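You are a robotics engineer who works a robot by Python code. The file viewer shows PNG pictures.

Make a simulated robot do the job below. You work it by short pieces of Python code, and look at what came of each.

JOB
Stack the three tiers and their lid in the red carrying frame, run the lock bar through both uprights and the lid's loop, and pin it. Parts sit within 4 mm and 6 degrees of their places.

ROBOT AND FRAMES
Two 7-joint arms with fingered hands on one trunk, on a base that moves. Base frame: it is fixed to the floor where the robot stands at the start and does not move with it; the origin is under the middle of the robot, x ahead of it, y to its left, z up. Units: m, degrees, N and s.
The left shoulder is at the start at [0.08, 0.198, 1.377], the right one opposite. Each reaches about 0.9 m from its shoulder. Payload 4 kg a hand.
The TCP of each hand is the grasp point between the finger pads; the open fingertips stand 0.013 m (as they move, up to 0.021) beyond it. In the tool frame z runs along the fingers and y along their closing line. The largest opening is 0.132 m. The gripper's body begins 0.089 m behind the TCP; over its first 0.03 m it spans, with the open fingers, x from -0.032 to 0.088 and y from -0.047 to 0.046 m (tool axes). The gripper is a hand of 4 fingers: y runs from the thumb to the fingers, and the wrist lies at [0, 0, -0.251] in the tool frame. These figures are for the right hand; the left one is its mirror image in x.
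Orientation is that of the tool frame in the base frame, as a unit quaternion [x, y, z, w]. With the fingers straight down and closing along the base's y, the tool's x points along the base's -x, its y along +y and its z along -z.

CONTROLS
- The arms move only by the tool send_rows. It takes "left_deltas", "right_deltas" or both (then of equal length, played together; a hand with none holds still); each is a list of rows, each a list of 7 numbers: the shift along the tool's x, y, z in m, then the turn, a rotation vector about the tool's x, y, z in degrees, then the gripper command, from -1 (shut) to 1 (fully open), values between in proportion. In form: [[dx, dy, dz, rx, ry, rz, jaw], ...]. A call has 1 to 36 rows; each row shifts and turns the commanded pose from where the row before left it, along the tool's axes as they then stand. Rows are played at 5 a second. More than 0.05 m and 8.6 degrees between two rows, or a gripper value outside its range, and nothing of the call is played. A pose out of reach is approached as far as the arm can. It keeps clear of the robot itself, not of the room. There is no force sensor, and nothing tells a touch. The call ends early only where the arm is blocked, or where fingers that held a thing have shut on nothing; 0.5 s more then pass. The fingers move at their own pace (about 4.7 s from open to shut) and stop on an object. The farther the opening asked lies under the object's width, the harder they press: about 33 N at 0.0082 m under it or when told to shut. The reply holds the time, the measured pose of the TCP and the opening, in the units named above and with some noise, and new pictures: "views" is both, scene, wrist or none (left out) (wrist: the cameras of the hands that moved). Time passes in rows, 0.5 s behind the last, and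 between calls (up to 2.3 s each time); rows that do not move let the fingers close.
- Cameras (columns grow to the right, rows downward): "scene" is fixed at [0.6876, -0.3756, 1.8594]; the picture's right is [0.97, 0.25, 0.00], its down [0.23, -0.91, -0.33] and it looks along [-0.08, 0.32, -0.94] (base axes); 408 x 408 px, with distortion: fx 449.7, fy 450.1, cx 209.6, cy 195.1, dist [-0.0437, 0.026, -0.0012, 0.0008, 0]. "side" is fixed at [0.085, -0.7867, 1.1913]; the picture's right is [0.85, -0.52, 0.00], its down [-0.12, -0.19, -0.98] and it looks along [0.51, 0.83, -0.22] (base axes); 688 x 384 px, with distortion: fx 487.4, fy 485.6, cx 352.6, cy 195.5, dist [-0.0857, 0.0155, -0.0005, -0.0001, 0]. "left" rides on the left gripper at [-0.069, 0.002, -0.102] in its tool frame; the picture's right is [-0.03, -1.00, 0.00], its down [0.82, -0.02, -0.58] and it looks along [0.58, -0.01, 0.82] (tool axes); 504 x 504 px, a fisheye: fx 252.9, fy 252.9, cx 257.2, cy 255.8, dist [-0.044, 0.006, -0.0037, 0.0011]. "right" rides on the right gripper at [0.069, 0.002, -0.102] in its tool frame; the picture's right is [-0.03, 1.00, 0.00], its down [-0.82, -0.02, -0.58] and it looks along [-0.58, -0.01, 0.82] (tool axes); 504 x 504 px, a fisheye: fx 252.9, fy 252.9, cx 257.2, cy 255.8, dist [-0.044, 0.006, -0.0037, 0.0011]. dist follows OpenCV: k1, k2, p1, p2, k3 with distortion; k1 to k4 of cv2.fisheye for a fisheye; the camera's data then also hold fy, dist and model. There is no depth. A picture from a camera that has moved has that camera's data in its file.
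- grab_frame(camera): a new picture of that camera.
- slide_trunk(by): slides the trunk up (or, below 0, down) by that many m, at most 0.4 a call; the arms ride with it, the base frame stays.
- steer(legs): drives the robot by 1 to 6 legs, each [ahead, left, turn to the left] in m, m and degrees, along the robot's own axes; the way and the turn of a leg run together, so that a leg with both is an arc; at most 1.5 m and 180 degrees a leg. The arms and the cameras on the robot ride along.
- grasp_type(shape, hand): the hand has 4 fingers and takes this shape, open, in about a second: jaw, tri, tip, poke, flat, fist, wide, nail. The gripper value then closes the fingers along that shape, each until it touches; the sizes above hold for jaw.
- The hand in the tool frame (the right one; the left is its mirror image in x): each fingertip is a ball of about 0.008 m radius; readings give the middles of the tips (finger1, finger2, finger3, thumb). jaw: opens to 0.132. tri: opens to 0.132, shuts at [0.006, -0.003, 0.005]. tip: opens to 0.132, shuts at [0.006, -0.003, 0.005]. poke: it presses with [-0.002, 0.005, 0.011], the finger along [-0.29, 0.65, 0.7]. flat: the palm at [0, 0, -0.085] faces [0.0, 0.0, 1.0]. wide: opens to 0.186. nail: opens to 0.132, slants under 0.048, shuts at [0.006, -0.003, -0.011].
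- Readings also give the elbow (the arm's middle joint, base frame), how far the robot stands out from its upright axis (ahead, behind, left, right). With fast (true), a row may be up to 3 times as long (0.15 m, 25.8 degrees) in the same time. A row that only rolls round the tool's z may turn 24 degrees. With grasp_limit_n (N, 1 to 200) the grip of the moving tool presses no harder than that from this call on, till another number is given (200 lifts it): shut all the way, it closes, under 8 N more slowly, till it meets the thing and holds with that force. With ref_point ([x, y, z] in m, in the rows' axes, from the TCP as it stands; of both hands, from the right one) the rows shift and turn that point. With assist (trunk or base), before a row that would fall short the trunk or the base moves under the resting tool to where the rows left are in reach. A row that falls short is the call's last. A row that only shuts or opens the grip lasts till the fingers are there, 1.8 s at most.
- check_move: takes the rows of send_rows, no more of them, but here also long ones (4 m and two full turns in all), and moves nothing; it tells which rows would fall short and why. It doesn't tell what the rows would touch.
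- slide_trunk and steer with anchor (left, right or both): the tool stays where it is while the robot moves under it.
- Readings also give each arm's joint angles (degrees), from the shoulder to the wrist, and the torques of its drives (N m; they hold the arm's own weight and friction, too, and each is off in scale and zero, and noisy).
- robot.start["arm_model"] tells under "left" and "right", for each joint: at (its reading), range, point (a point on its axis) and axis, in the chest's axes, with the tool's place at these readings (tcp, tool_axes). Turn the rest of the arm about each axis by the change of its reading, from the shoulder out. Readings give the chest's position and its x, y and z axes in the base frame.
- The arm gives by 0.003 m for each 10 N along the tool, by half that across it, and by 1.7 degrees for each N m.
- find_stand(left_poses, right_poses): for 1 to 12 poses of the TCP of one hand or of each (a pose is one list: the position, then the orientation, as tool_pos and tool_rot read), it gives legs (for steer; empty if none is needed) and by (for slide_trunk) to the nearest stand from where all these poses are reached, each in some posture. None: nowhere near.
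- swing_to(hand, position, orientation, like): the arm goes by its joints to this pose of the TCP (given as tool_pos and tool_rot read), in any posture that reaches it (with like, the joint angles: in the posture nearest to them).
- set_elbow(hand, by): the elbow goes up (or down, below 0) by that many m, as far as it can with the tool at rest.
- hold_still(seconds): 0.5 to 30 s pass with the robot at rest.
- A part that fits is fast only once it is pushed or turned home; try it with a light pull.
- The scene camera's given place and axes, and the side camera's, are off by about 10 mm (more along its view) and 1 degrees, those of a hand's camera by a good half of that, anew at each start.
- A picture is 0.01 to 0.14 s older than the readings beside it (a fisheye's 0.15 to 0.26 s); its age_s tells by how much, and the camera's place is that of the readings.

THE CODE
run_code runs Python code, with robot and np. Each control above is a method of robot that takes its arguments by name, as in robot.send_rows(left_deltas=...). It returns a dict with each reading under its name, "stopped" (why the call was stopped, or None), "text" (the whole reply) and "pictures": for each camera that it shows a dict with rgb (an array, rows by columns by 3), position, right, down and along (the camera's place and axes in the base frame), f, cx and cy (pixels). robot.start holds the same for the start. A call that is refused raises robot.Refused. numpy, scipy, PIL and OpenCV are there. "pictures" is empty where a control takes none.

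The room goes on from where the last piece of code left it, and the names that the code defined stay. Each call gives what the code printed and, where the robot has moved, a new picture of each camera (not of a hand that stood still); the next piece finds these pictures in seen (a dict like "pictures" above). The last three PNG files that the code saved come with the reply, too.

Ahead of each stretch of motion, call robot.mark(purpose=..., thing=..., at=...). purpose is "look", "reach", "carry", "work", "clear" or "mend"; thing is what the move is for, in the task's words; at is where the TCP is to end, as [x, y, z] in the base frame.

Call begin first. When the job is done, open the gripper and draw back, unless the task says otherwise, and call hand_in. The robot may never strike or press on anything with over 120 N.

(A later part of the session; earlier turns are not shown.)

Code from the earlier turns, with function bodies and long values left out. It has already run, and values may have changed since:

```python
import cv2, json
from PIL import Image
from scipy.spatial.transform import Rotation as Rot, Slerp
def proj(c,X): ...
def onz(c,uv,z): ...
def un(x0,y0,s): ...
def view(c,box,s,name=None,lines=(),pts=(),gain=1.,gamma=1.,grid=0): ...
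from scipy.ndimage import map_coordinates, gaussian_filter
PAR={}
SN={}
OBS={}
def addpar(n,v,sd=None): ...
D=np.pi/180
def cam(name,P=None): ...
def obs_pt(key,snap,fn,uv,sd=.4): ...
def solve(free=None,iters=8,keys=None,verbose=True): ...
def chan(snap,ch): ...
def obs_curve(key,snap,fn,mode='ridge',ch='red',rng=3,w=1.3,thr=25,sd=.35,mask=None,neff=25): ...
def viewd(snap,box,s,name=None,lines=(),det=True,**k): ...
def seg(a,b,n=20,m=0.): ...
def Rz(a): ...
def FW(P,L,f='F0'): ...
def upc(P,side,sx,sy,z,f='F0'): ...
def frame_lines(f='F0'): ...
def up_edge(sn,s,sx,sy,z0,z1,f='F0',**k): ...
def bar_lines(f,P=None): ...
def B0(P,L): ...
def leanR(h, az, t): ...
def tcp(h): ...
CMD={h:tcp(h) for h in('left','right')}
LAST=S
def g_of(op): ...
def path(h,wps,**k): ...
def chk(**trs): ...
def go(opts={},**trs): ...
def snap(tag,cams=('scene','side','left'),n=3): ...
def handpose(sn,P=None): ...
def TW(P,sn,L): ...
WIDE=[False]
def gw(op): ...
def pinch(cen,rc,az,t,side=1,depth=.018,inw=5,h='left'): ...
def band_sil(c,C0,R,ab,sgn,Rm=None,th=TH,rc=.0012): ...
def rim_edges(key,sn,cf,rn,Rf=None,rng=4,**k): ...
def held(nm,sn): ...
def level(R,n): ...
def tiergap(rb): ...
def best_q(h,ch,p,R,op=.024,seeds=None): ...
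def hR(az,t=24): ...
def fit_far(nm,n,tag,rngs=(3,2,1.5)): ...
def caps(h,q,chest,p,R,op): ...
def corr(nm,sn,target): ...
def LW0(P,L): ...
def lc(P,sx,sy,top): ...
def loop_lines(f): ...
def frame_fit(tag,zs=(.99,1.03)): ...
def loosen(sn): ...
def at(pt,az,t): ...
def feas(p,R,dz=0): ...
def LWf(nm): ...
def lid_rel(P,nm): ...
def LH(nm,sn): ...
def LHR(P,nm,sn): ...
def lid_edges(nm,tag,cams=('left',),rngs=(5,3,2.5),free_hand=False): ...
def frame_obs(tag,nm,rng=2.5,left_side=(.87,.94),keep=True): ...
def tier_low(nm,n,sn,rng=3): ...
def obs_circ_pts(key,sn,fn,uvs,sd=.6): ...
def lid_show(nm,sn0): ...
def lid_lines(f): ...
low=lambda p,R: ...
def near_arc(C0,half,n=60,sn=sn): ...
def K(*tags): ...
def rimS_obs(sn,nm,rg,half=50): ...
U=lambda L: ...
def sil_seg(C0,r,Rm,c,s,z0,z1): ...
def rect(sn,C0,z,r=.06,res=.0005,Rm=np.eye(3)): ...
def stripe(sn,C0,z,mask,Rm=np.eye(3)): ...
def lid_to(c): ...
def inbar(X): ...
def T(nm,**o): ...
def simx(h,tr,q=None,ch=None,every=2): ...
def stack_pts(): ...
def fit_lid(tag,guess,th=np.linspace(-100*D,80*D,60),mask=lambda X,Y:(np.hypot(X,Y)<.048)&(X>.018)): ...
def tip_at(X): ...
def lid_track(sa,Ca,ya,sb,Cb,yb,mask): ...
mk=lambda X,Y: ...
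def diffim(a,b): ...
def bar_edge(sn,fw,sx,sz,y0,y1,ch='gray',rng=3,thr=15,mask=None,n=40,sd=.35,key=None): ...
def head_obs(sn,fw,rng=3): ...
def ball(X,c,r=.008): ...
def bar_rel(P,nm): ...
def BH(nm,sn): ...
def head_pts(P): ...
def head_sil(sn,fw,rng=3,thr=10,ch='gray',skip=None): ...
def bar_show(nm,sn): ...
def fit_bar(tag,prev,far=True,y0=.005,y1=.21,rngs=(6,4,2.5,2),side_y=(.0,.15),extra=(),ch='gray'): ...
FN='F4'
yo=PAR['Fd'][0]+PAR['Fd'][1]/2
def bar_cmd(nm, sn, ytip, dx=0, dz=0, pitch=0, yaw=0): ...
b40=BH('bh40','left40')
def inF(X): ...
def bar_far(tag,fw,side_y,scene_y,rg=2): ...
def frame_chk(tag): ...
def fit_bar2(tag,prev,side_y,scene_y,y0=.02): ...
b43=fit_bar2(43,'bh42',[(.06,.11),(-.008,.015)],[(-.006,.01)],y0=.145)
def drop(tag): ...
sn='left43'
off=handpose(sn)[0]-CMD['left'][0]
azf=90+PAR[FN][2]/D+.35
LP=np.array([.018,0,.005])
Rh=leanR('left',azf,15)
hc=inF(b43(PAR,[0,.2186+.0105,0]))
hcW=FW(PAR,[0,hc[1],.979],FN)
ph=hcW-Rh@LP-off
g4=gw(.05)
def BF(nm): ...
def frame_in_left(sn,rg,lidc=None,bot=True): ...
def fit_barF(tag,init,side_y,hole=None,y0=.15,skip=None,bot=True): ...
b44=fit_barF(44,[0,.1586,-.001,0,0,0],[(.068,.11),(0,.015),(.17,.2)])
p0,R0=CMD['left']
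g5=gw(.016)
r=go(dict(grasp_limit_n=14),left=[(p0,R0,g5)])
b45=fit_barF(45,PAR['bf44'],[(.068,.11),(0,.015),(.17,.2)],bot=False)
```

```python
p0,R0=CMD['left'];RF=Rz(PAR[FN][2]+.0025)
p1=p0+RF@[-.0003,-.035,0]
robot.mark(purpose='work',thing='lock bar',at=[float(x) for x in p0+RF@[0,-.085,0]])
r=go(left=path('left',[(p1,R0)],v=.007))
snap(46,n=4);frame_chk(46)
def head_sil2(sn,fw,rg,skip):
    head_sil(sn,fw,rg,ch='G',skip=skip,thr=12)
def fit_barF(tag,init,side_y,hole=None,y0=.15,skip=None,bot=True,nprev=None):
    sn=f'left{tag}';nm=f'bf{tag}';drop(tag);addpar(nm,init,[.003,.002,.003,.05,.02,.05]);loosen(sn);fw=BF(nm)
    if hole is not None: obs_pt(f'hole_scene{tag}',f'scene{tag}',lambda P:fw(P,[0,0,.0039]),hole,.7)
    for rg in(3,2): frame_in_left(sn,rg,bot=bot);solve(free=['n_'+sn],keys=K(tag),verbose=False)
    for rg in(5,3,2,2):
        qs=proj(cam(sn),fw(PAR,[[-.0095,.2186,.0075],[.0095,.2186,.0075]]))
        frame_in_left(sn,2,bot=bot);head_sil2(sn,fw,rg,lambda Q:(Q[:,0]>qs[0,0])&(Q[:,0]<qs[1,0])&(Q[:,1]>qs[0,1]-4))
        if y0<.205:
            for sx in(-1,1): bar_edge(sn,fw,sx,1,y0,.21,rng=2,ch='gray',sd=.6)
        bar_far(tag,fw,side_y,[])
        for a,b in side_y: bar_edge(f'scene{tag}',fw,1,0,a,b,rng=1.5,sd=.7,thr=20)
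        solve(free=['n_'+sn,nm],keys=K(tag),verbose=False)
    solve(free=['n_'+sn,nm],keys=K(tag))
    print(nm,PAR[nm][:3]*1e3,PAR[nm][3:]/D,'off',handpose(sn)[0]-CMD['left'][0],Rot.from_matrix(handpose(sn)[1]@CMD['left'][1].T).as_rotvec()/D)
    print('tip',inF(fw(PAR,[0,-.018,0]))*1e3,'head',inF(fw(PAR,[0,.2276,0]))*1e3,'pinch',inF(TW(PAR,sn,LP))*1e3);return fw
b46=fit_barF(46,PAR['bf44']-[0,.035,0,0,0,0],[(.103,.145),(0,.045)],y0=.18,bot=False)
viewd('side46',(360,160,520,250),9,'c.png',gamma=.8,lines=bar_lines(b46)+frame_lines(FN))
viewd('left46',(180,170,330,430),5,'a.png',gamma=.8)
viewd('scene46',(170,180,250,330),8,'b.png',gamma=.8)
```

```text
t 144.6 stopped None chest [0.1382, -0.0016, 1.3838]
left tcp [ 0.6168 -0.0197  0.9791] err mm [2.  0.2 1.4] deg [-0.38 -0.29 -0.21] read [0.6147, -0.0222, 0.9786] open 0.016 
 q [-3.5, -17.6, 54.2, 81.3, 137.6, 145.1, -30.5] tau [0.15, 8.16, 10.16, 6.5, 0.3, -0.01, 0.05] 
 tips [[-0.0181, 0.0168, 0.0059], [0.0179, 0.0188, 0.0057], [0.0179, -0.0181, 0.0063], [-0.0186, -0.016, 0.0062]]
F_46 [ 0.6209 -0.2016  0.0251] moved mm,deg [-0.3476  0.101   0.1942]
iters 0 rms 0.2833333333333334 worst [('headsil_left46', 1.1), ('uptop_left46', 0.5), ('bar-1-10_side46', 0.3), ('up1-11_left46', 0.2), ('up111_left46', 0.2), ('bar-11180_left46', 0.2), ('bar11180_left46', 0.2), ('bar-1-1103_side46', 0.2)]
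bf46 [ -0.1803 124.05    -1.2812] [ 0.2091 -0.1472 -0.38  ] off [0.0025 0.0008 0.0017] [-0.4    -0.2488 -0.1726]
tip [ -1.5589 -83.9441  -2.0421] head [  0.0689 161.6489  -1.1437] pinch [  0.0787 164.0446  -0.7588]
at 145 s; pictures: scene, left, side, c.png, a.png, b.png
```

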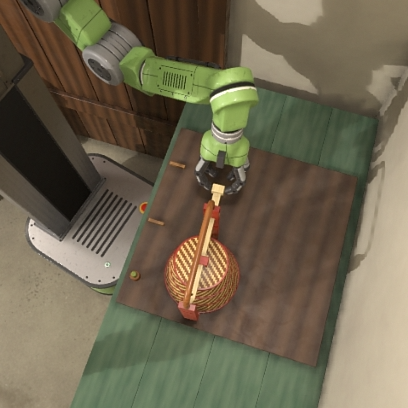

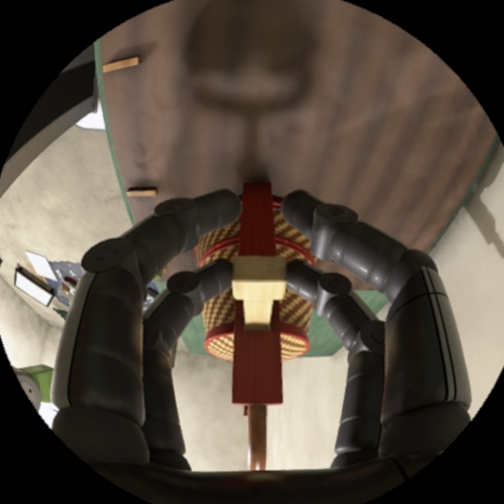

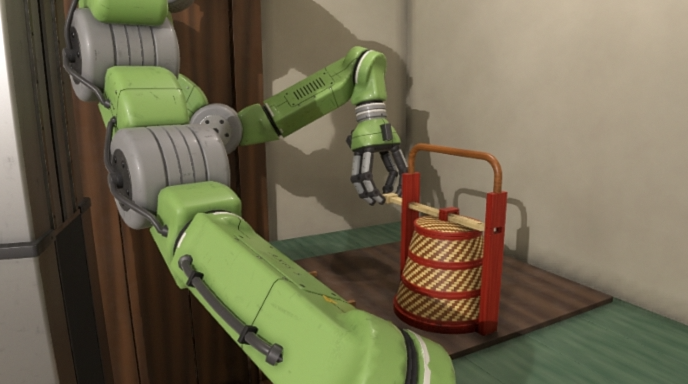

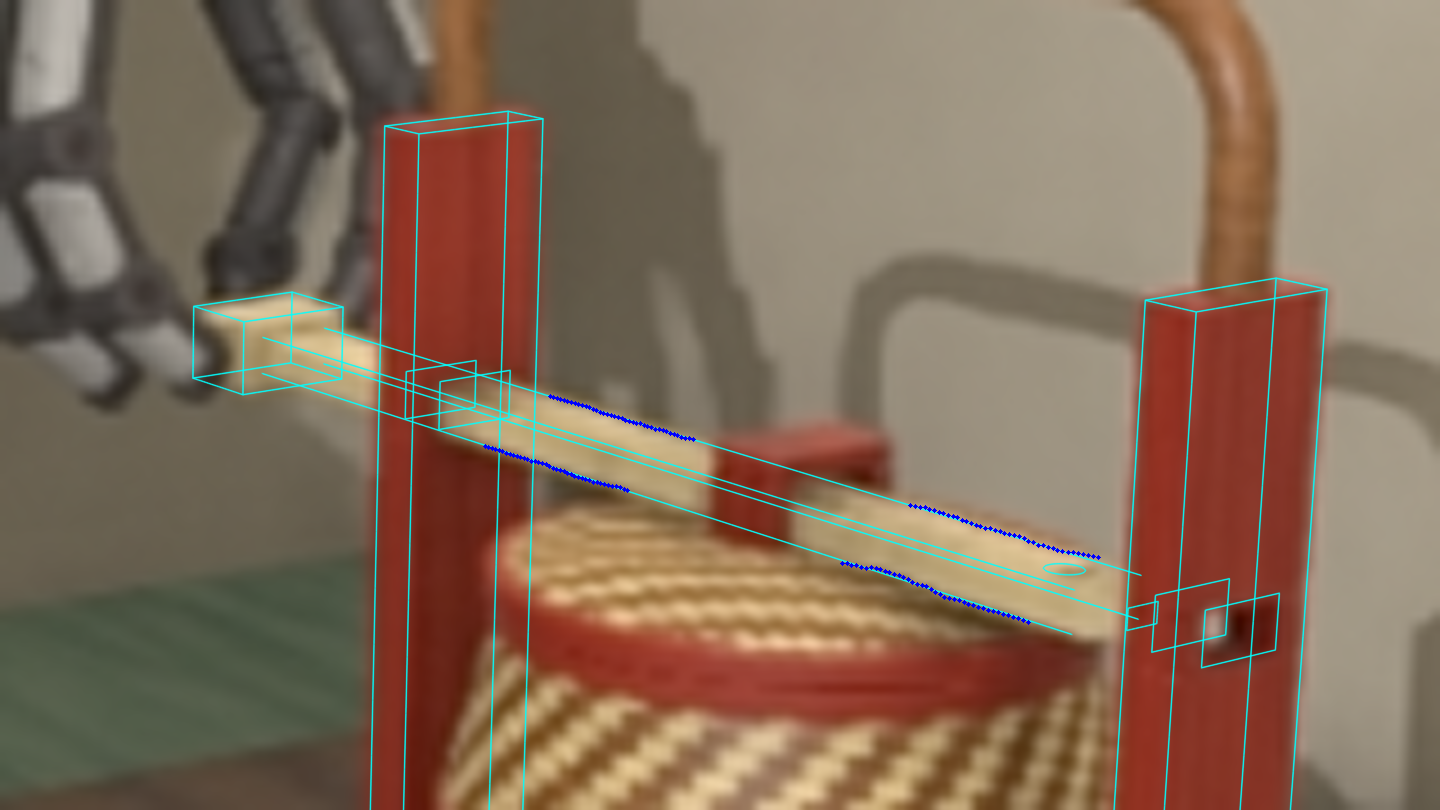

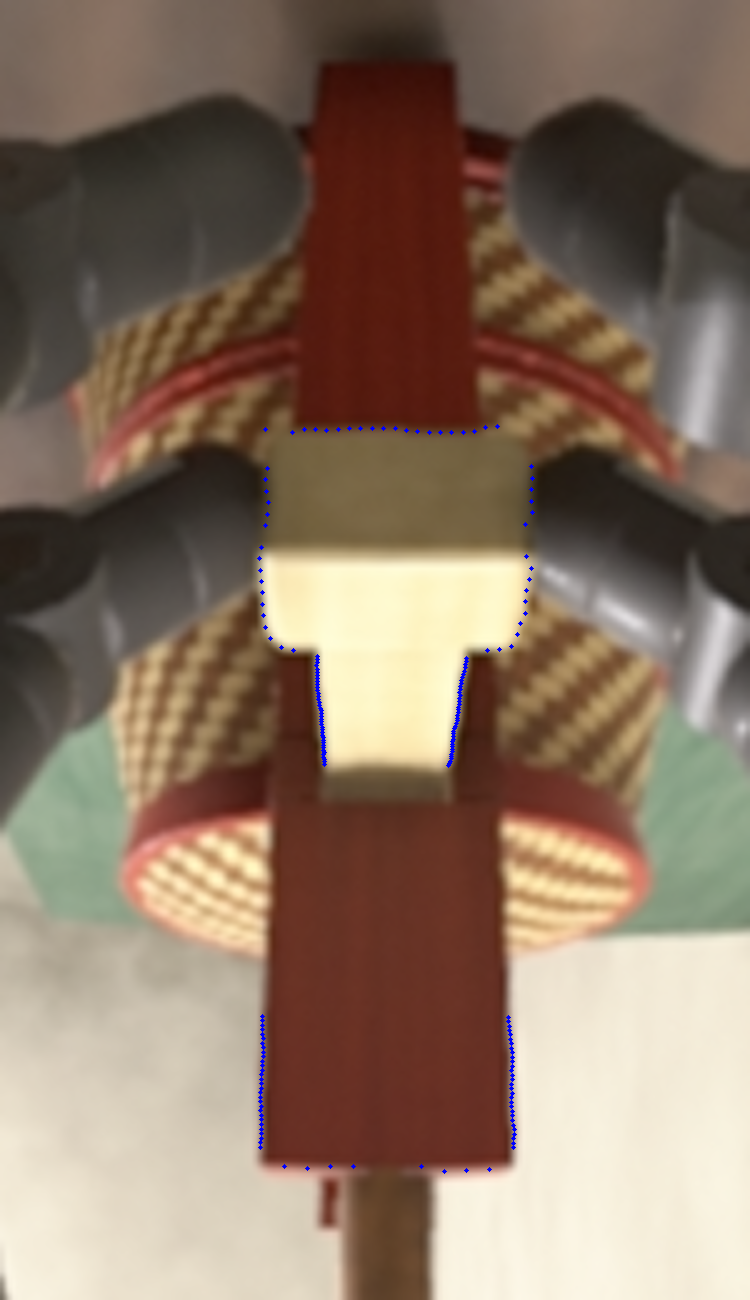

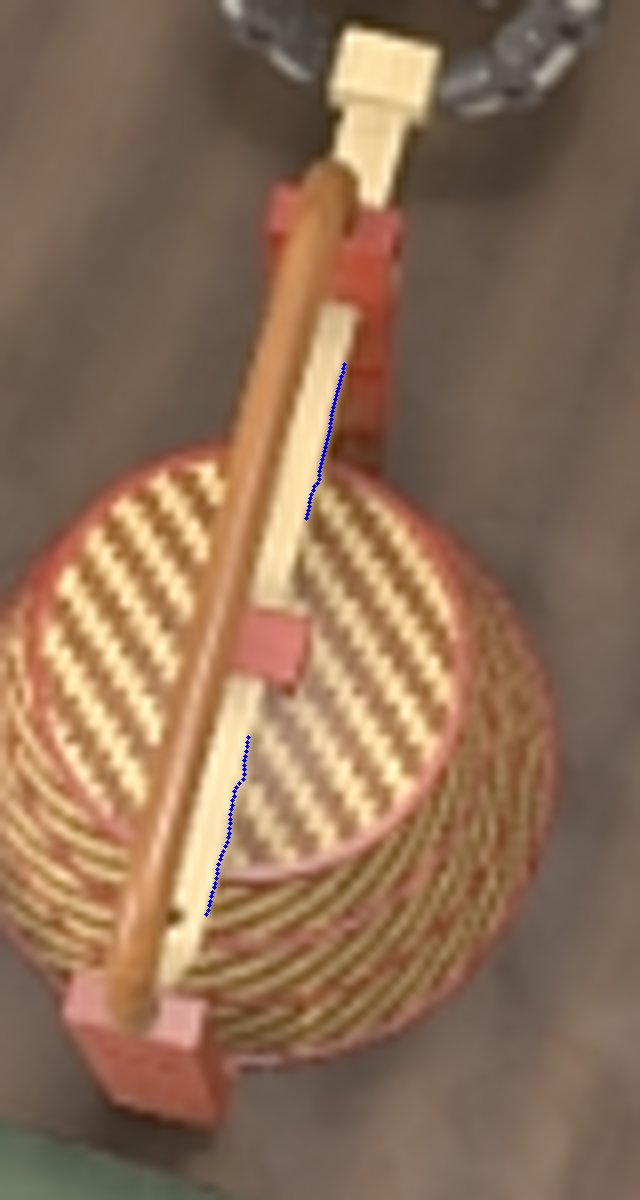

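```python
p0,R0=CMD['left']
dR=RF@cv2.Rodrigues(np.array([-.5*D,0,.3*D]))[0]@RF.T;R1=dR@R0;pin0=p0+R0@LP
wA=(pin0+RF@[-.0003,-.004,-.0007]-R1@LP,R1);wB=(pin0+RF@[-.0003,-.020,-.0009]-R1@LP,R1)
r=go(left=path('left',[wA,wB],v=.004))
snap(47,n=4);frame_chk(47)
b47=fit_barF(47,np.r_[PAR['bf46'][:3]-[0,.02,0],0,0,0],[(.123,.165),(0.02,.065)],y0=.198,bot=False)
viewd('side47',(360,160,520,250),9,'c.png',gamma=.8)
viewd('left47',(180,170,330,430),5,'a.png',gamma=.8)
```

```text
t 146.7 stopped None chest [0.137, -0.0015, 1.387]
left tcp [ 0.6164 -0.0407  0.9787] err mm [ 1.6 -0.8  2.2] deg [-0.16 -0.29 -0.64] read [0.6139, -0.0413, 0.9786] open 0.0155 
 q [-6.0, -16.4, 53.7, 80.1, 139.7, 142.2, -26.0] tau [0.17, 8.03, 10.22, 6.49, 0.25, -0.01, 0.07] 
 tips [[-0.0181, 0.0168, 0.0059], [0.0182, 0.0174, 0.0066], [0.0179, -0.0181, 0.0063], [-0.0186, -0.016, 0.0062]]
F_47 [ 0.6208 -0.2017  0.0247] moved mm,deg [-0.3947  0.0175  0.1688]
iters 0 rms 0.225 worst [('headsil_left47', 0.8), ('uptop_left47', 0.3), ('bar-1-120_side47', 0.3), ('up111_left47', 0.2), ('bar11198_left47', 0.2), ('bar-1-1123_side47', 0.2), ('bar1120_side47', 0.2), ('up1-11_left47', 0.1)]
bf47 [ -0.5127 103.8872  -1.1928] [ 0.1385  0.3554 -0.2347] off [0.0024 0.0005 0.0024] [-0.1721 -0.2808 -0.7048]
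tip [  -1.3662 -104.1105   -1.693 ] head [ -0.3584 141.4867  -1.1024] pinch [ -0.4799 143.6701  -0.9627]
at 147 s; pictures: scene, left, side, c.png, a.png
```

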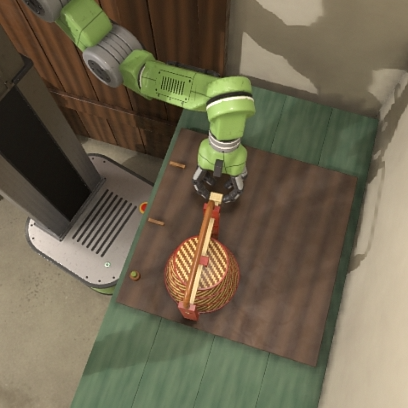

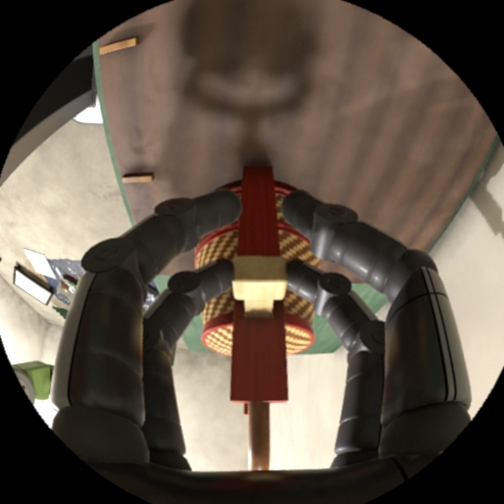

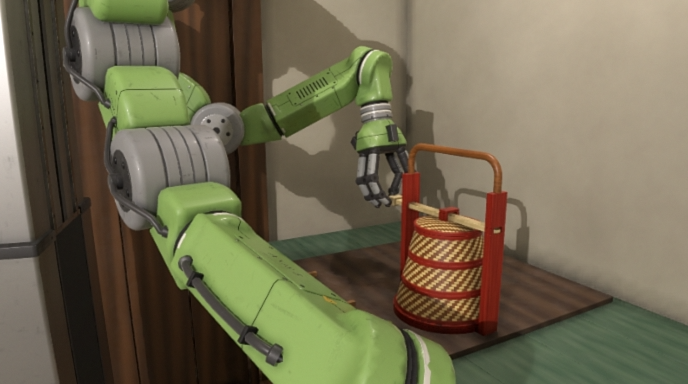

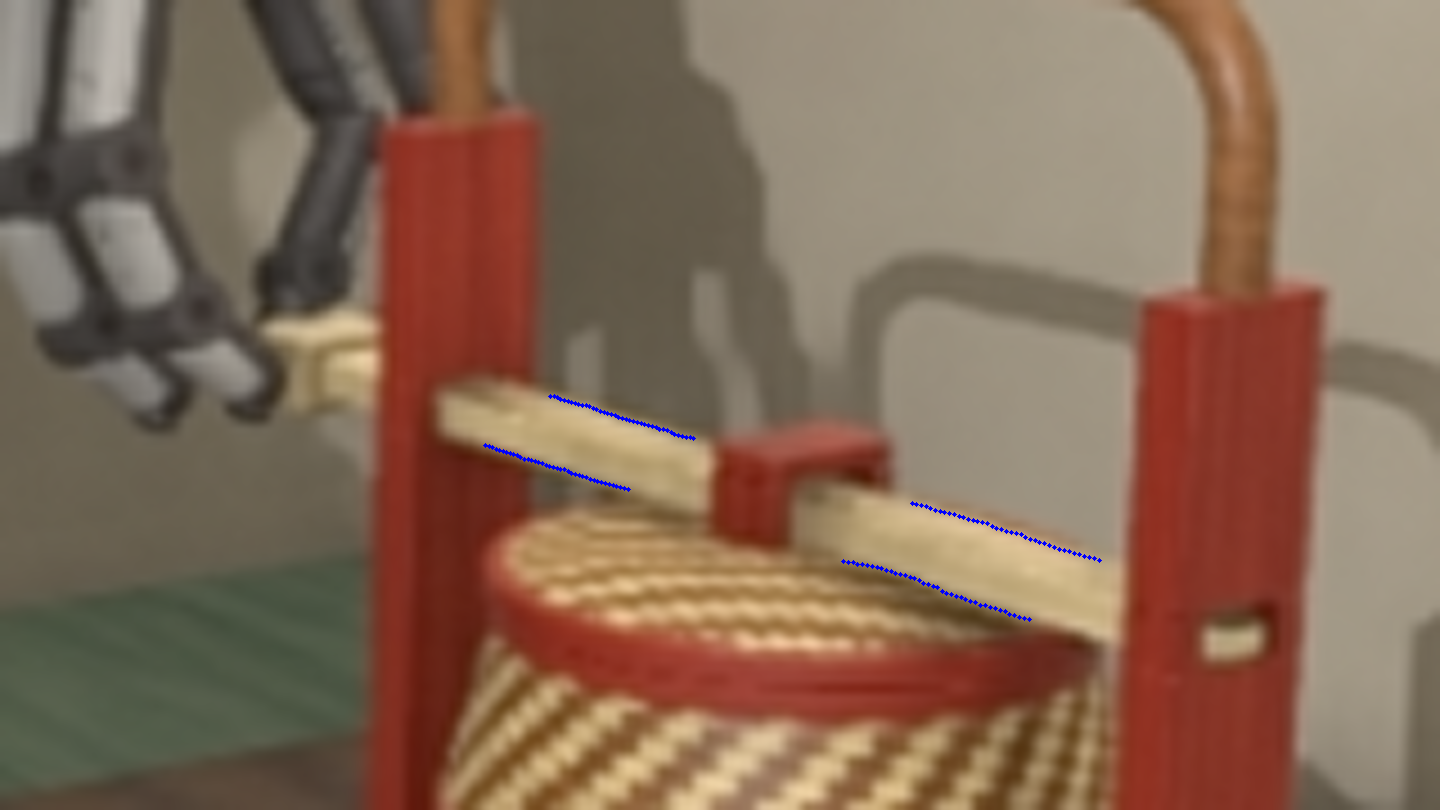

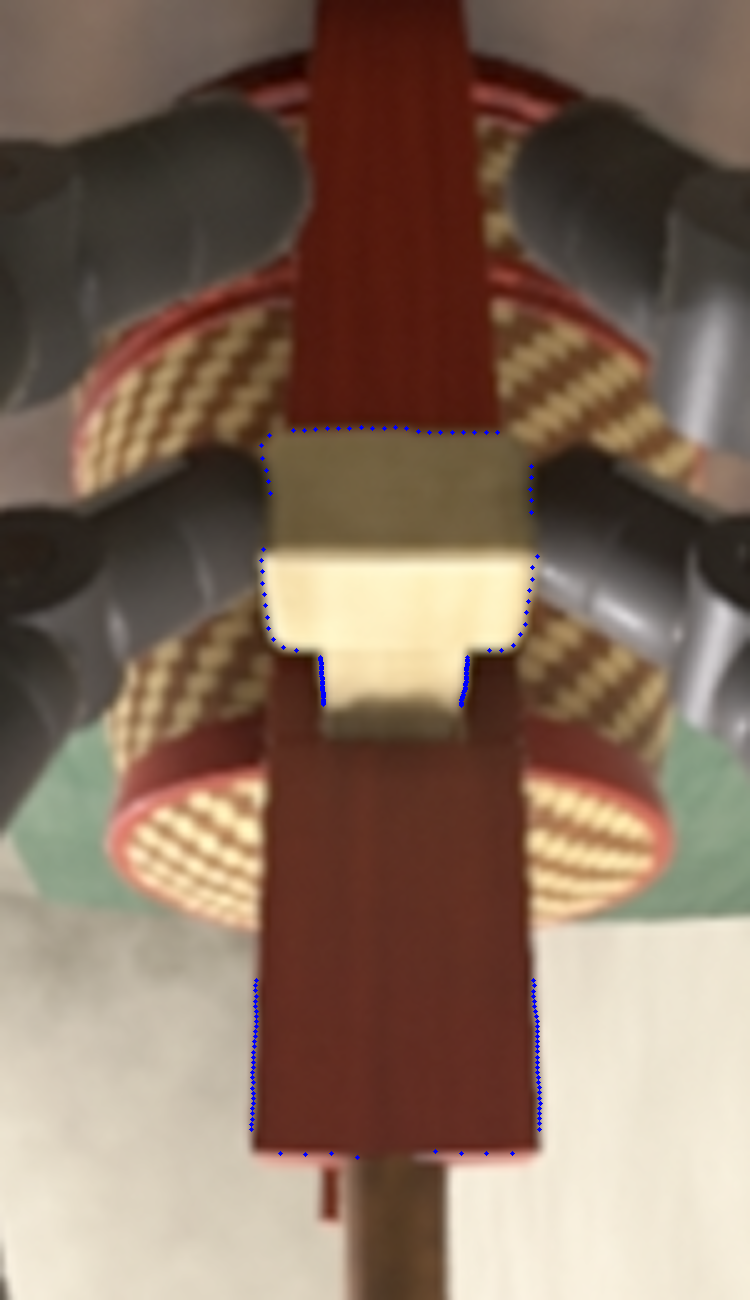

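```python
p0,R0=CMD['left']
p1=p0+RF@[.0004,-.0288,.0003];R1=Rz(.3*D)@R0
tr=path('left',[(p1,R1)],v=.006);simx('left',tr[-1:])
r=go(left=tr)
snap(48,n=4);frame_chk(48)
b48=fit_barF(48,np.r_[PAR['bf47'][:3]-[0,.0288,0],0,0,0],[(.152,.194),(0.05,.094)],y0=.21,bot=True)
print('gap head-upright mm',(PAR['bf48'][1]+.0286-yo)*1e3)
print(lid_track('scene37',PAR['lid_37'][:3],1.5,'scene48',PAR['lid_37'][:3],1.5,mk))
viewd('side48',(370,160,530,260),9,'c.png',gamma=.8,det=False)
viewd('left48',(200,230,320,350),8,'a.png',gamma=.6,det=False)
viewd('scene48',(160,185,250,340),8,'b.png',gamma=.8,det=False)
```

```text
0 [ 0.616 -0.069  0.977] [-10 -12  51  79 141 140 -20] 0.0 {'neck': 25, 'body': 22, 'f0': 2, 'f1': 11, 'f2': 24, 'brk': 20} ('ymax', np.float64(0.253)) elb [0.35 0.12 1.11]
t 148.6 stopped None chest [0.1368, -0.001, 1.3855]
left tcp [ 0.6168 -0.0673  0.9777] err mm [0.9 1.4 0.8] deg [-0.21 -0.32 -0.39] read [0.615, -0.0684, 0.978] open 0.0155 
 q [-9.9, -12.8, 51.1, 79.0, 140.4, 140.2, -20.5] tau [-0.96, 9.01, 10.35, 6.18, 0.85, 0.23, 0.04] 
 tips [[-0.0181, 0.0168, 0.0059], [0.0182, 0.0174, 0.0066], [0.0179, -0.0181, 0.0063], [-0.0186, -0.016, 0.0062]]
F_48 [ 0.6208 -0.2018  0.0239] moved mm,deg [-0.4028 -0.0621  0.1256]
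iters 0 rms 0.22307692307692306 worst [('headsil_left48', 0.7), ('upbot_left48', 0.3), ('uplow1_left48', 0.3), ('bar-1-150_side48', 0.3), ('up111_left48', 0.2), ('uplow-1_left48', 0.2), ('uptop_left48', 0.2), ('bar-1-1152_side48', 0.2)]
bf48 [-0.1675 76.7591 -1.288 ] [ 0.0558  0.367  -0.1481] off [0.0021 0.0022 0.002 ] [-0.2409 -0.3912 -0.3933]
tip [  -0.7056 -131.2401   -1.4889] head [ -0.0702 114.359   -1.2516] pinch [ -0.1131 116.5804  -1.1209]
gap head-upright mm 1.678944750212588
(array([ 0.622, -0.201]), np.float64(1.5130234142451946), np.float64(-0.9986553606633216))
at 149 s; pictures: scene, left, side, c.png, a.png, b.png
```

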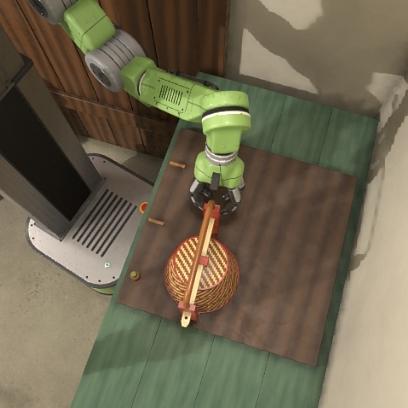

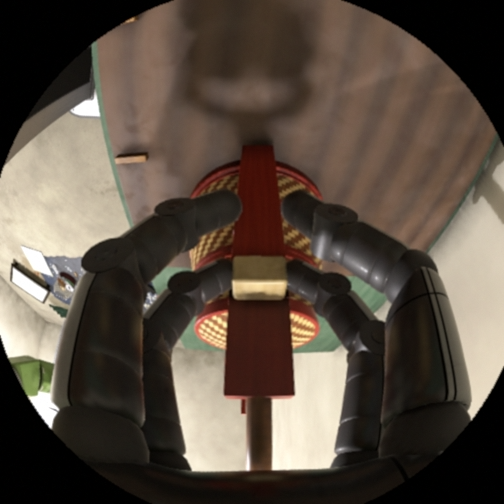

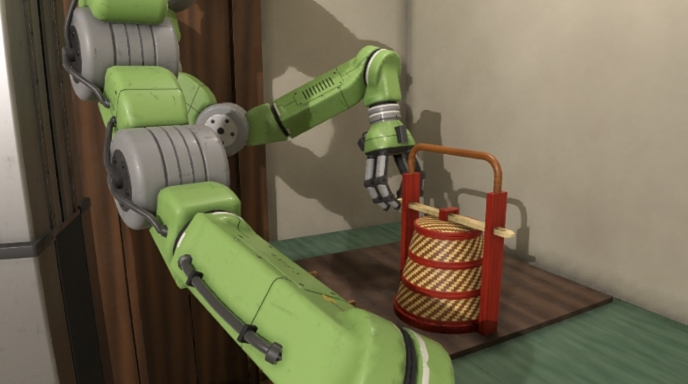

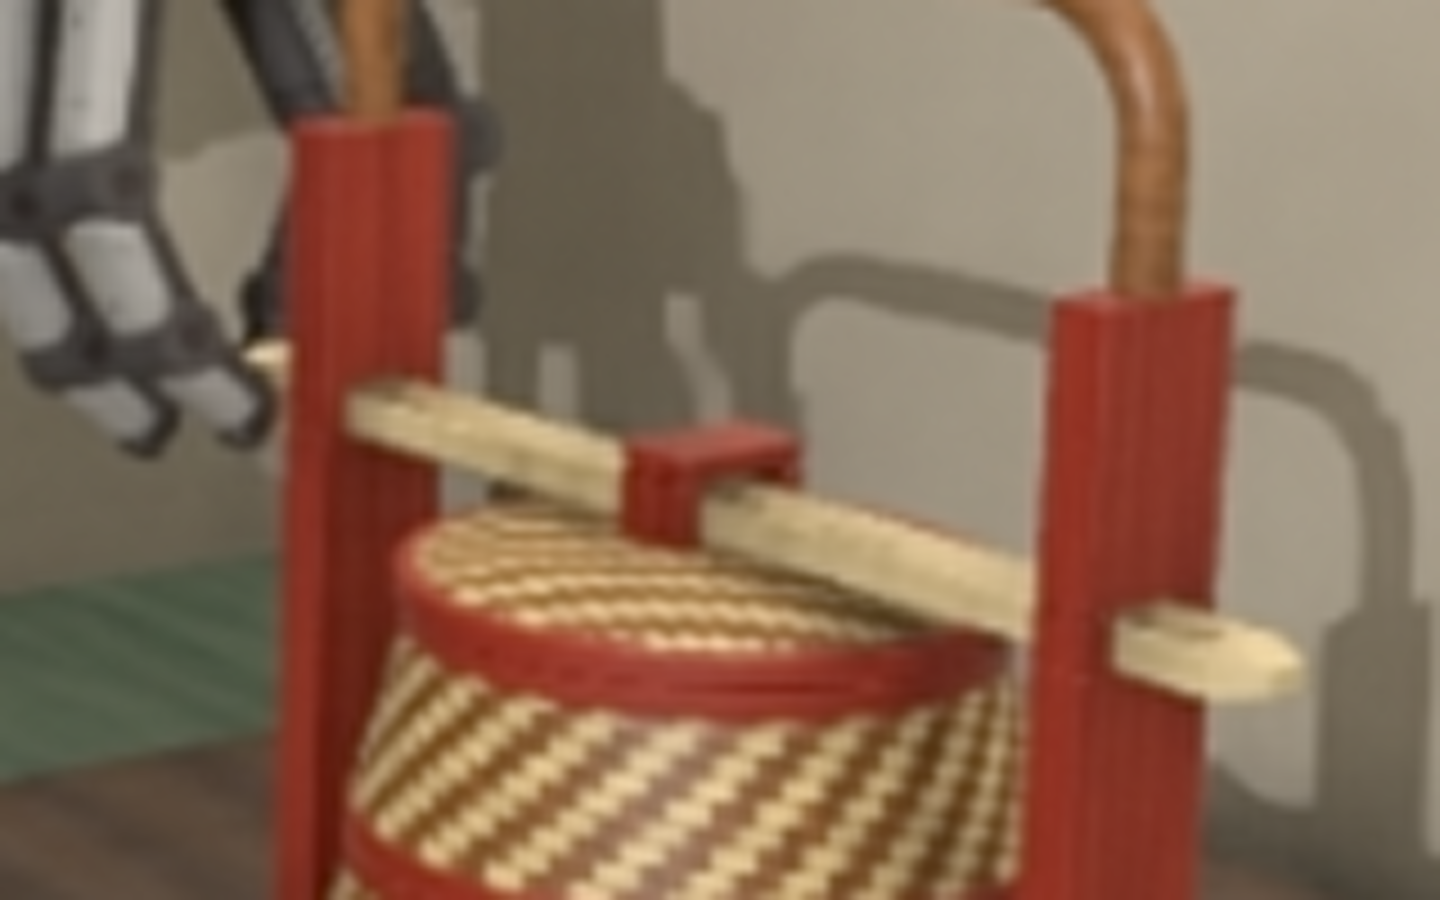

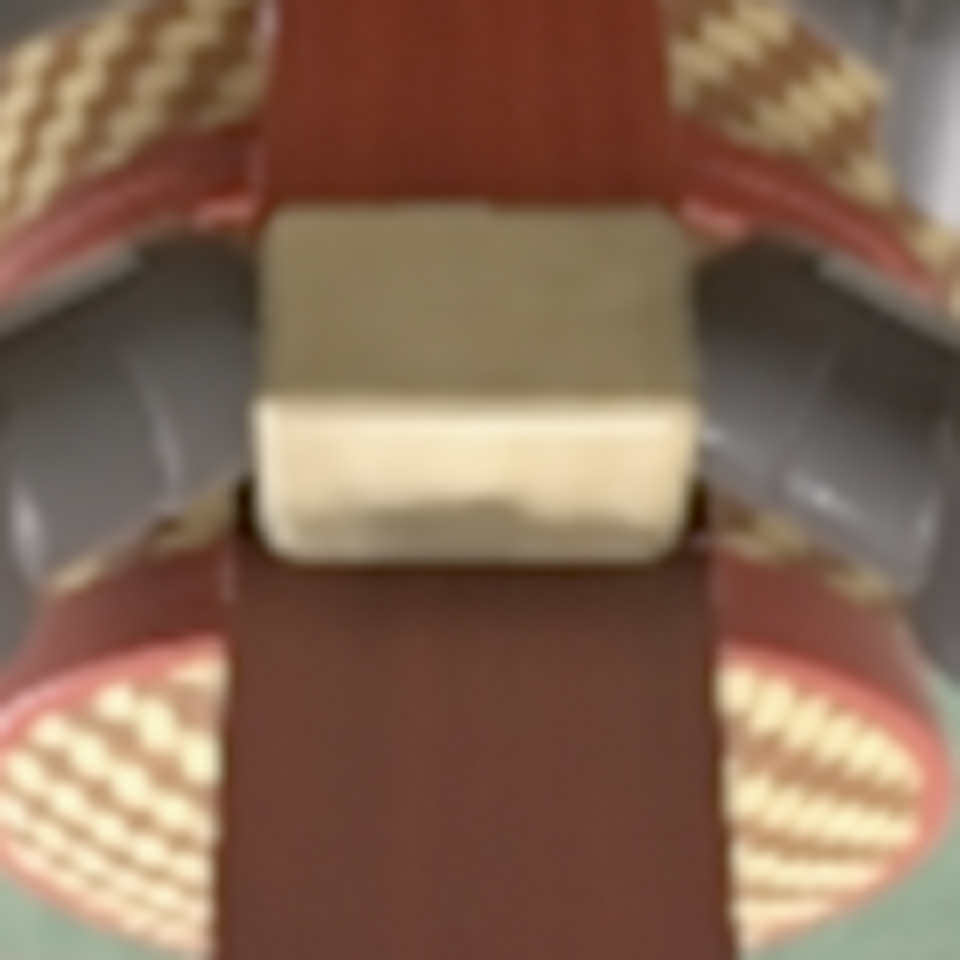

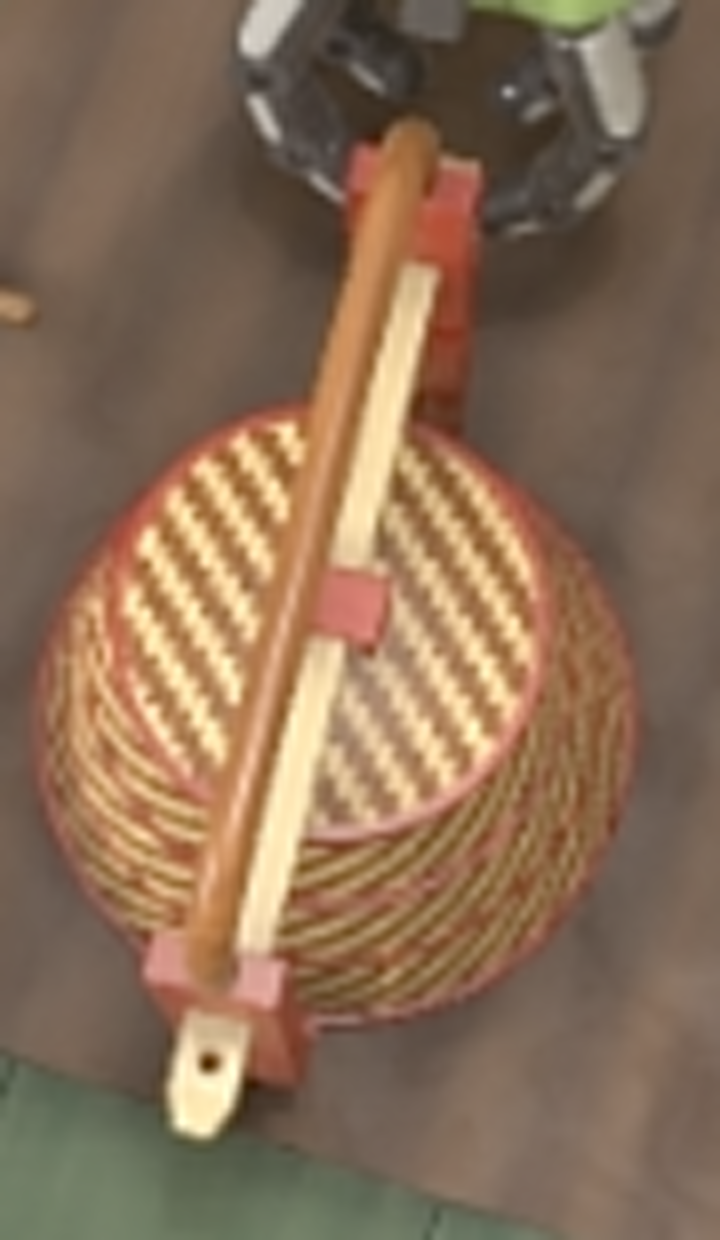

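```python
def dark_centroid(sn,uv,r=2.2):
    I=chan(sn,'gray');uv=np.array(uv,float)
    for i in range(5):
        g=np.arange(-r,r+.01,.1);X,Y=np.meshgrid(g,g);m=np.hypot(X,Y)<r
        v=map_coordinates(I,[uv[1]+Y,uv[0]+X],order=3);w=np.clip(np.percentile(v[m],75)-v,0,None)*m
        uv=uv+[(w*X).sum()/w.sum(),(w*Y).sum()/w.sum()]
    return uv
uvh=dark_centroid('scene48',un(160,185,8)(208,1062));H=onz(cam('scene48'),uvh,.9826);print(uvh,H,inF(H)*1e3)
uv0=dark_centroid('scene0',proj(cam('scene0'),B0(PAR,[0,0,.004]))[0]);print('same method at start',inbar(onz(cam('scene0'),uv0,.8287))*1e3)
uv0=dark_centroid('scene40',proj(cam('scene40'),b40(PAR,[0,0,.004]))[0]);print('at 40',(onz(cam('scene40'),uv0,.9836)-b40(PAR,[0,0,.004]))*1e3)
pp=PAR['p_pin_top']-[0,0,.014];cands=[]
for s_ in SN:
    c=cam(s_);q=proj(c,pp)[0];d=np.linalg.norm(pp-c['t'])
    if SN[s_]['cam'] in('left','right') and np.hypot(*(q-252))<235: cands.append((round(d,3),s_,q.round()))
cands=sorted(cands,key=lambda x:x[0]);print(cands)
ims=[];PU={}
for i,s_ in enumerate(['scene48','side37','right0','left23','left22','left37']):
    c=cam(s_);q=proj(c,pp)[0].astype(int);h=12 if s_[:2]=='sc' else 20
    q=np.clip(q,h,np.array(c['rgb'].shape[1::-1])-h)
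    PU[s_]=(lambda uu,ox,oy:(lambda x,y:uu(x-ox,y-oy)))(un(q[0]-h,q[1]-h,300//h),600*(i%3),600*(i//3))
    ims.append(view(c,(q[0]-h,q[1]-h,q[0]+h,q[1]+h),300//h,None,gamma=.8,pts=[PAR['p_pin_top']]))
Image.fromarray(np.vstack([np.hstack(ims[:3]),np.hstack(ims[3:])])).save('a.png')
```

```text
[185.7009 317.2297] [ 0.6237 -0.316   0.9826] [   0.0217 -114.2887    2.5719]
same method at start [ 0.4445 -0.7189  3.8859]
at 40 [-0.2599 -1.5159 -0.0866]
[(np.float64(0.119), 'left17', array([126., 151.])), (np.float64(0.121), 'left16', array([127., 150.])), (np.float64(0.13), 'left15', array([140., 134.])), (np.float64(0.155), 'left14', array([246., 162.])), (np.float64(0.155), 'left21', array([149.,  93.])), (np.float64(0.169), 'left20', array([157.,  87.])), (np.float64(0.19), 'left25', array([173.,  50.])), (np.float64(0.202), 'left24', array([178.,  49.])), (np.float64(0.304), 'right0', array([260., 235.])), (np.float64(0.341), 'left23', array([ 25., 255.])), (np.float64(0.352), 'left22', array([ 42., 222.])), (np.float64(0.367), 'left38', array([254., 431.])), (np.float64(0.368), 'left48', array([149., 249.])), (np.float64(0.378), 'left37', array([254., 414.])), (np.float64(0.381), 'left19', array([126., 311.])), (np.float64(0.384), 'left43', array([155., 300.])), (np.float64(0.388), 'left47', array([156., 262.])), (np.float64(0.398), 'left18', array([135., 287.])), (np.float64(0.398), 'left27', array([171., 267.])), (np.float64(0.399), 'left28', array([172., 266.])), (np.float64(0.404), 'left29', array([176., 247.])), (np.float64(0.404), 'left46', array([159., 270.])), (np.float64(0.405), 'left26', array([174., 250.])), (np.float64(0.416), 'left39', array([254., 358.])), (np.float64(0.417), 'left42', array([163., 323.])), (np.float64(0.43), 'left45', array([165., 282.])),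 (np.float64(0.431), 'left44', array([165., 282.])), (np.float64(0.466), 'right1', array([270., 414.])), (np.float64(0.486), 'left41', array([176., 352.])), (np.float64(0.512), 'left40', array([181., 361.]))]
at 149 s; pictures: a.png
```

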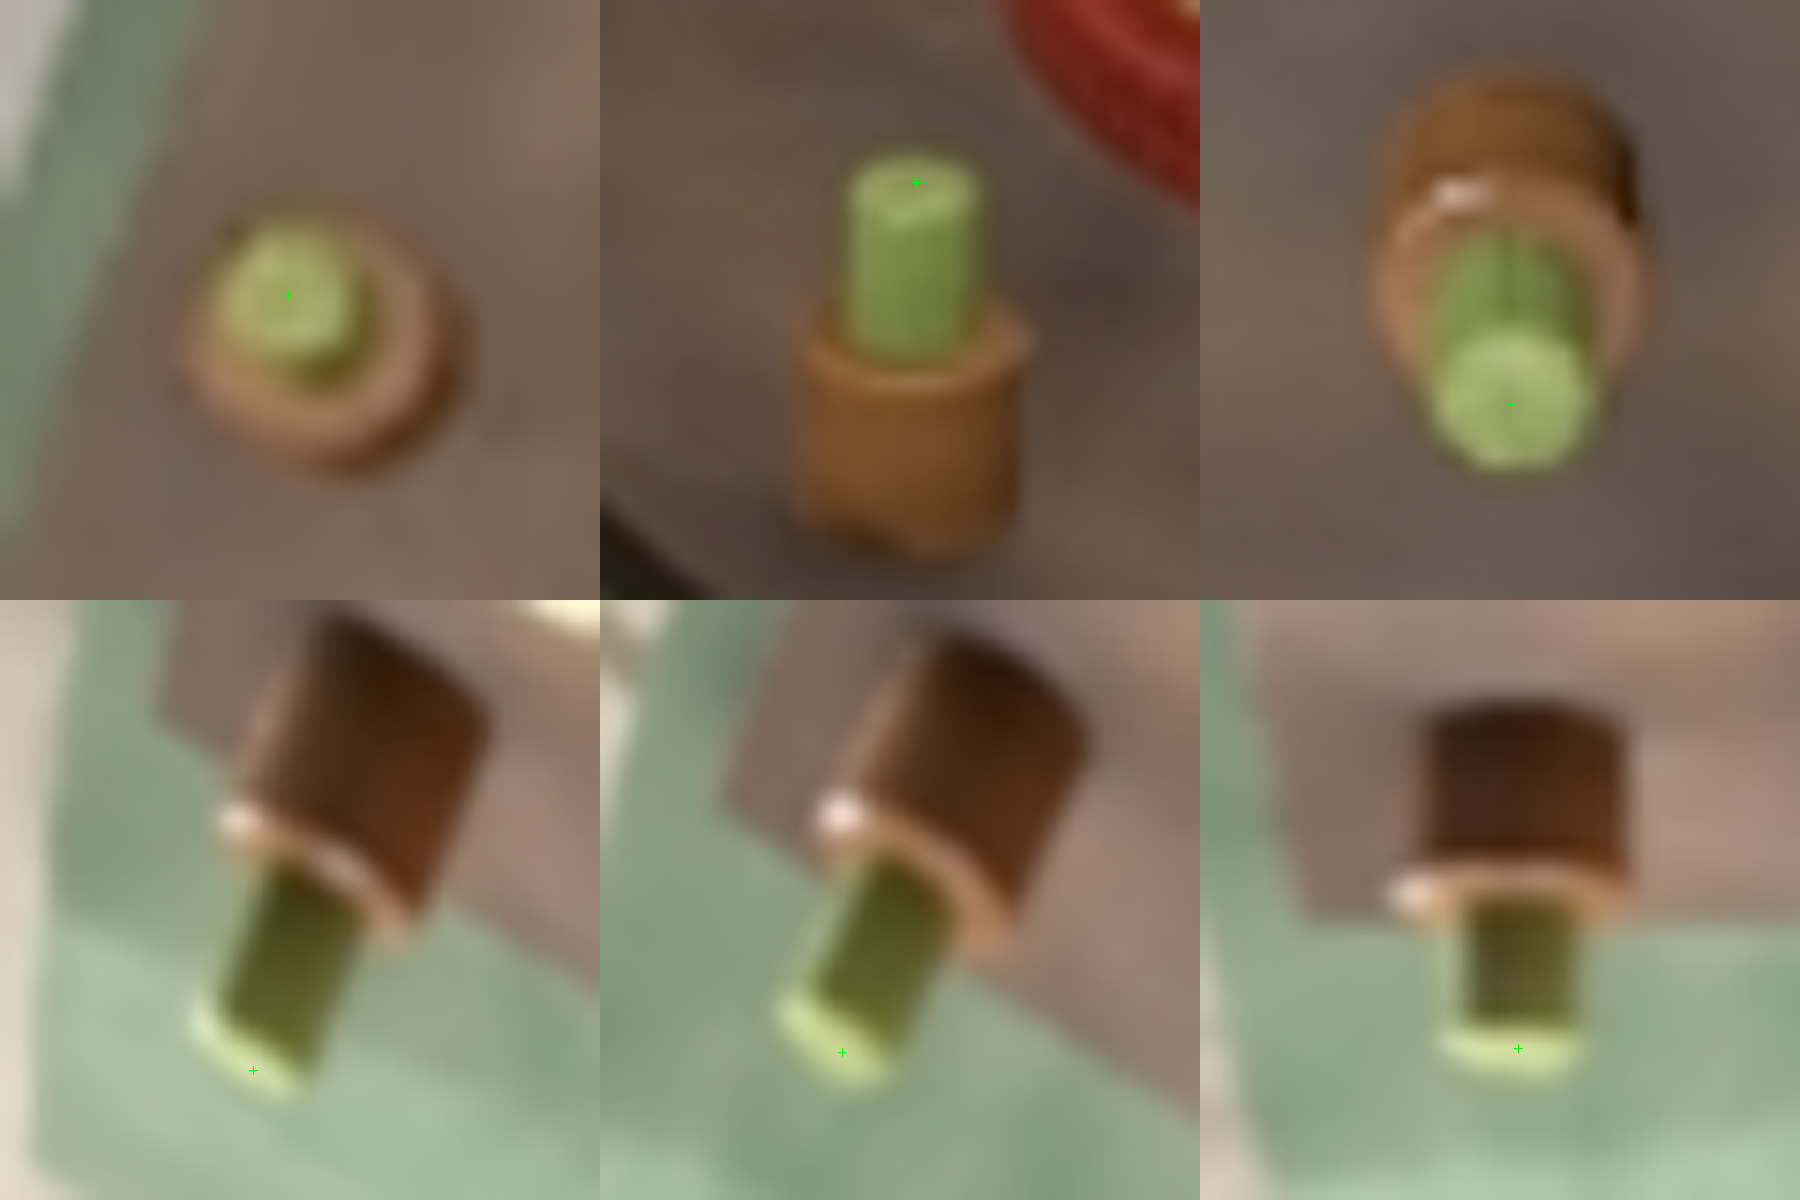

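```python
WIDE[0]=False
print(robot.start['arm_model']['right']['range'])
pr=np.mean([tcp('right')[0] for i in range(3)],0);CMD['right']=(np.array(LAST['right_tool_pos'])*.5+pr*.5,tcp('right')[1]);print(CMD['right'],LAST['right_joint angles'])
RP=np.array([-.018,0,.005])
def atR(pt,az,t): R=leanR('right',az,t);return np.array(pt)-R@RP,R
TL=12;azp=262;azh=270+PAR[FN][2]/D
pinG=PAR['p_pin_top']-[0,0,.0065];print(pinG)
hov=atR(pinG+[0,0,.03],azp,TL);gj=g_of(.034)
w=[([.27,-.50,.85],leanR('right',228,3),g_of(.09)),([.40,-.335,.895],leanR('right',252,10),g_of(.045)),(*hov,gj)]
trR=path('right',w,v=.03);print(len(trR))
q=simx('right',trR)
more=[(*atR(pinG,azp,TL),gj),(*atR(pinG+[0,0,.04],azp,TL),-1.),(*atR([.5,-.29,.96],265,TL),-1.),(*atR([.57,-.335,1.02],azh,TL),-1.),(*atR(H+[0,0,.04],azh,TL),-1.),(*atR(H+[0,0,.0095],azh,TL),g_of(.012))]
simx('right',more,q,every=1);chk(right=trR+more)
```

```text
[[-107.0, 107.0], [-66.0, 124.0], [-26.0, 95.0], [2.0, 147.0], [-164.0, 164.0], [-164.0, 164.0], [-172.0, 172.0]]
(array([ 0.2192, -0.5745,  0.7644]), array([[-0.8279, -0.5608,  0.0004],
       [-0.5608,  0.8279,  0.0005],
       [-0.0006,  0.0002, -1.    ]])) [64.6, -16.5, 49.2, 47.6, 150.9, 96.2, -53.9]
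[ 0.4701 -0.244   0.8398]
17
0 [ 0.222 -0.569  0.772] [ 64 -19  51  49 150  98 -55] 0.0 {} ('ymax', np.float64(-0.09)) elb [ 0.17 -0.28  1.1 ]
2 [ 0.24  -0.543  0.81 ] [ 61 -28  60  55 147 106 -61] 0.0 {} ('ymax', np.float64(-0.066)) elb [ 0.17 -0.25  1.11]
4 [ 0.266 -0.505  0.847] [ 56 -38  67  62 145 114 -66] 0.0 {} ('ymax', np.float64(-0.045)) elb [ 0.16 -0.22  1.12]
6 [ 0.299 -0.461  0.868] [ 48 -45  72  67 144 119 -68] 0.0 {} ('ymax', np.float64(-0.036)) elb [ 0.15 -0.2   1.13]
8 [ 0.334 -0.415  0.883] [ 39 -50  74  71 144 122 -67] 0.0 {} ('ymax', np.float64(-0.038)) elb [ 0.14 -0.19  1.14]
10 [ 0.371 -0.37   0.892] [ 28 -51  75  73 145 124 -63] 0.0 {} ('ymax', np.float64(-0.051)) elb [ 0.14 -0.19  1.14]
12 [ 0.409 -0.325  0.894] [ 17 -49  74  72 146 125 -59] 0.0 {} ('ymax', np.float64(-0.073)) elb [ 0.14 -0.2   1.14]
14 [ 0.448 -0.282  0.881] [  7 -42  70  68 149 122 -53] 0.0 {} ('ymax', np.float64(-0.098)) elb [ 0.16 -0.21  1.13]
16 [ 0.467 -0.262  0.871] [  3 -38  68  66 151 120 -50] 0.0 {'f0': 42, 'f1': 41, 'f2': 44} ('ymax', np.float64(-0.109)) elb [ 0.17 -0.22  1.13]
0 [ 0.467 -0.262  0.841] [  3 -35  63  64 154 114 -48] 0.0 {'f0': 37, 'f1': 34, 'f2': 37} ('ymax', np.float64(-0.111)) elb [ 0.17 -0.22  1.12]
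1 [ 0.467 -0.262  0.881] [  3 -39  69  66 150 122 -51] 0.0 {} ('ymax', np.float64(-0.109)) elb [ 0.17 -0.22  1.13]
2 [ 0.498 -0.309  0.961] [  8 -32  82  55 139 139 -69] 0.0 {} ('ymax', np.float64(-0.106)) elb [ 0.22 -0.24  1.16]
3 [ 0.57  -0.354  1.021] [  9  -6  82  31 133 146 -81] 0.0 {'f0': 26, 'f1': 25, 'f2': 29} ('ymax', np.float64(-0.135)) elb [ 0.3  -0.28  1.21]
4 [ 0.624 -0.335  1.024] [  4   8  70  28 136 143 -74] 0.0 {'neck': 45, 'body': 41, 'f0': 4, 'f1': 8, 'f2': 30, 'brk': 48} ('ymax', np.float64(-0.142)) elb [ 0.34 -0.28  1.22]
5 [ 0.624 -0.335  0.993] [  4   8  64  31 139 138 -71] 0.0 {'neck': 26, 'body': 22, 'f0': 2, 'f1': 10, 'f2': 24, 'brk': 24} ('ymax', np.float64(-0.142)) elb [ 0.34 -0.28  1.2 ]
every row is in reach
right fingertips at the last pose, as now bent (base frame): [[0.55, -0.353, 0.985], [0.549, -0.318, 0.992], [0.697, -0.315, 0.992], [0.698, -0.35, 0.985]]
at 149 s; pictures: scene, side
```

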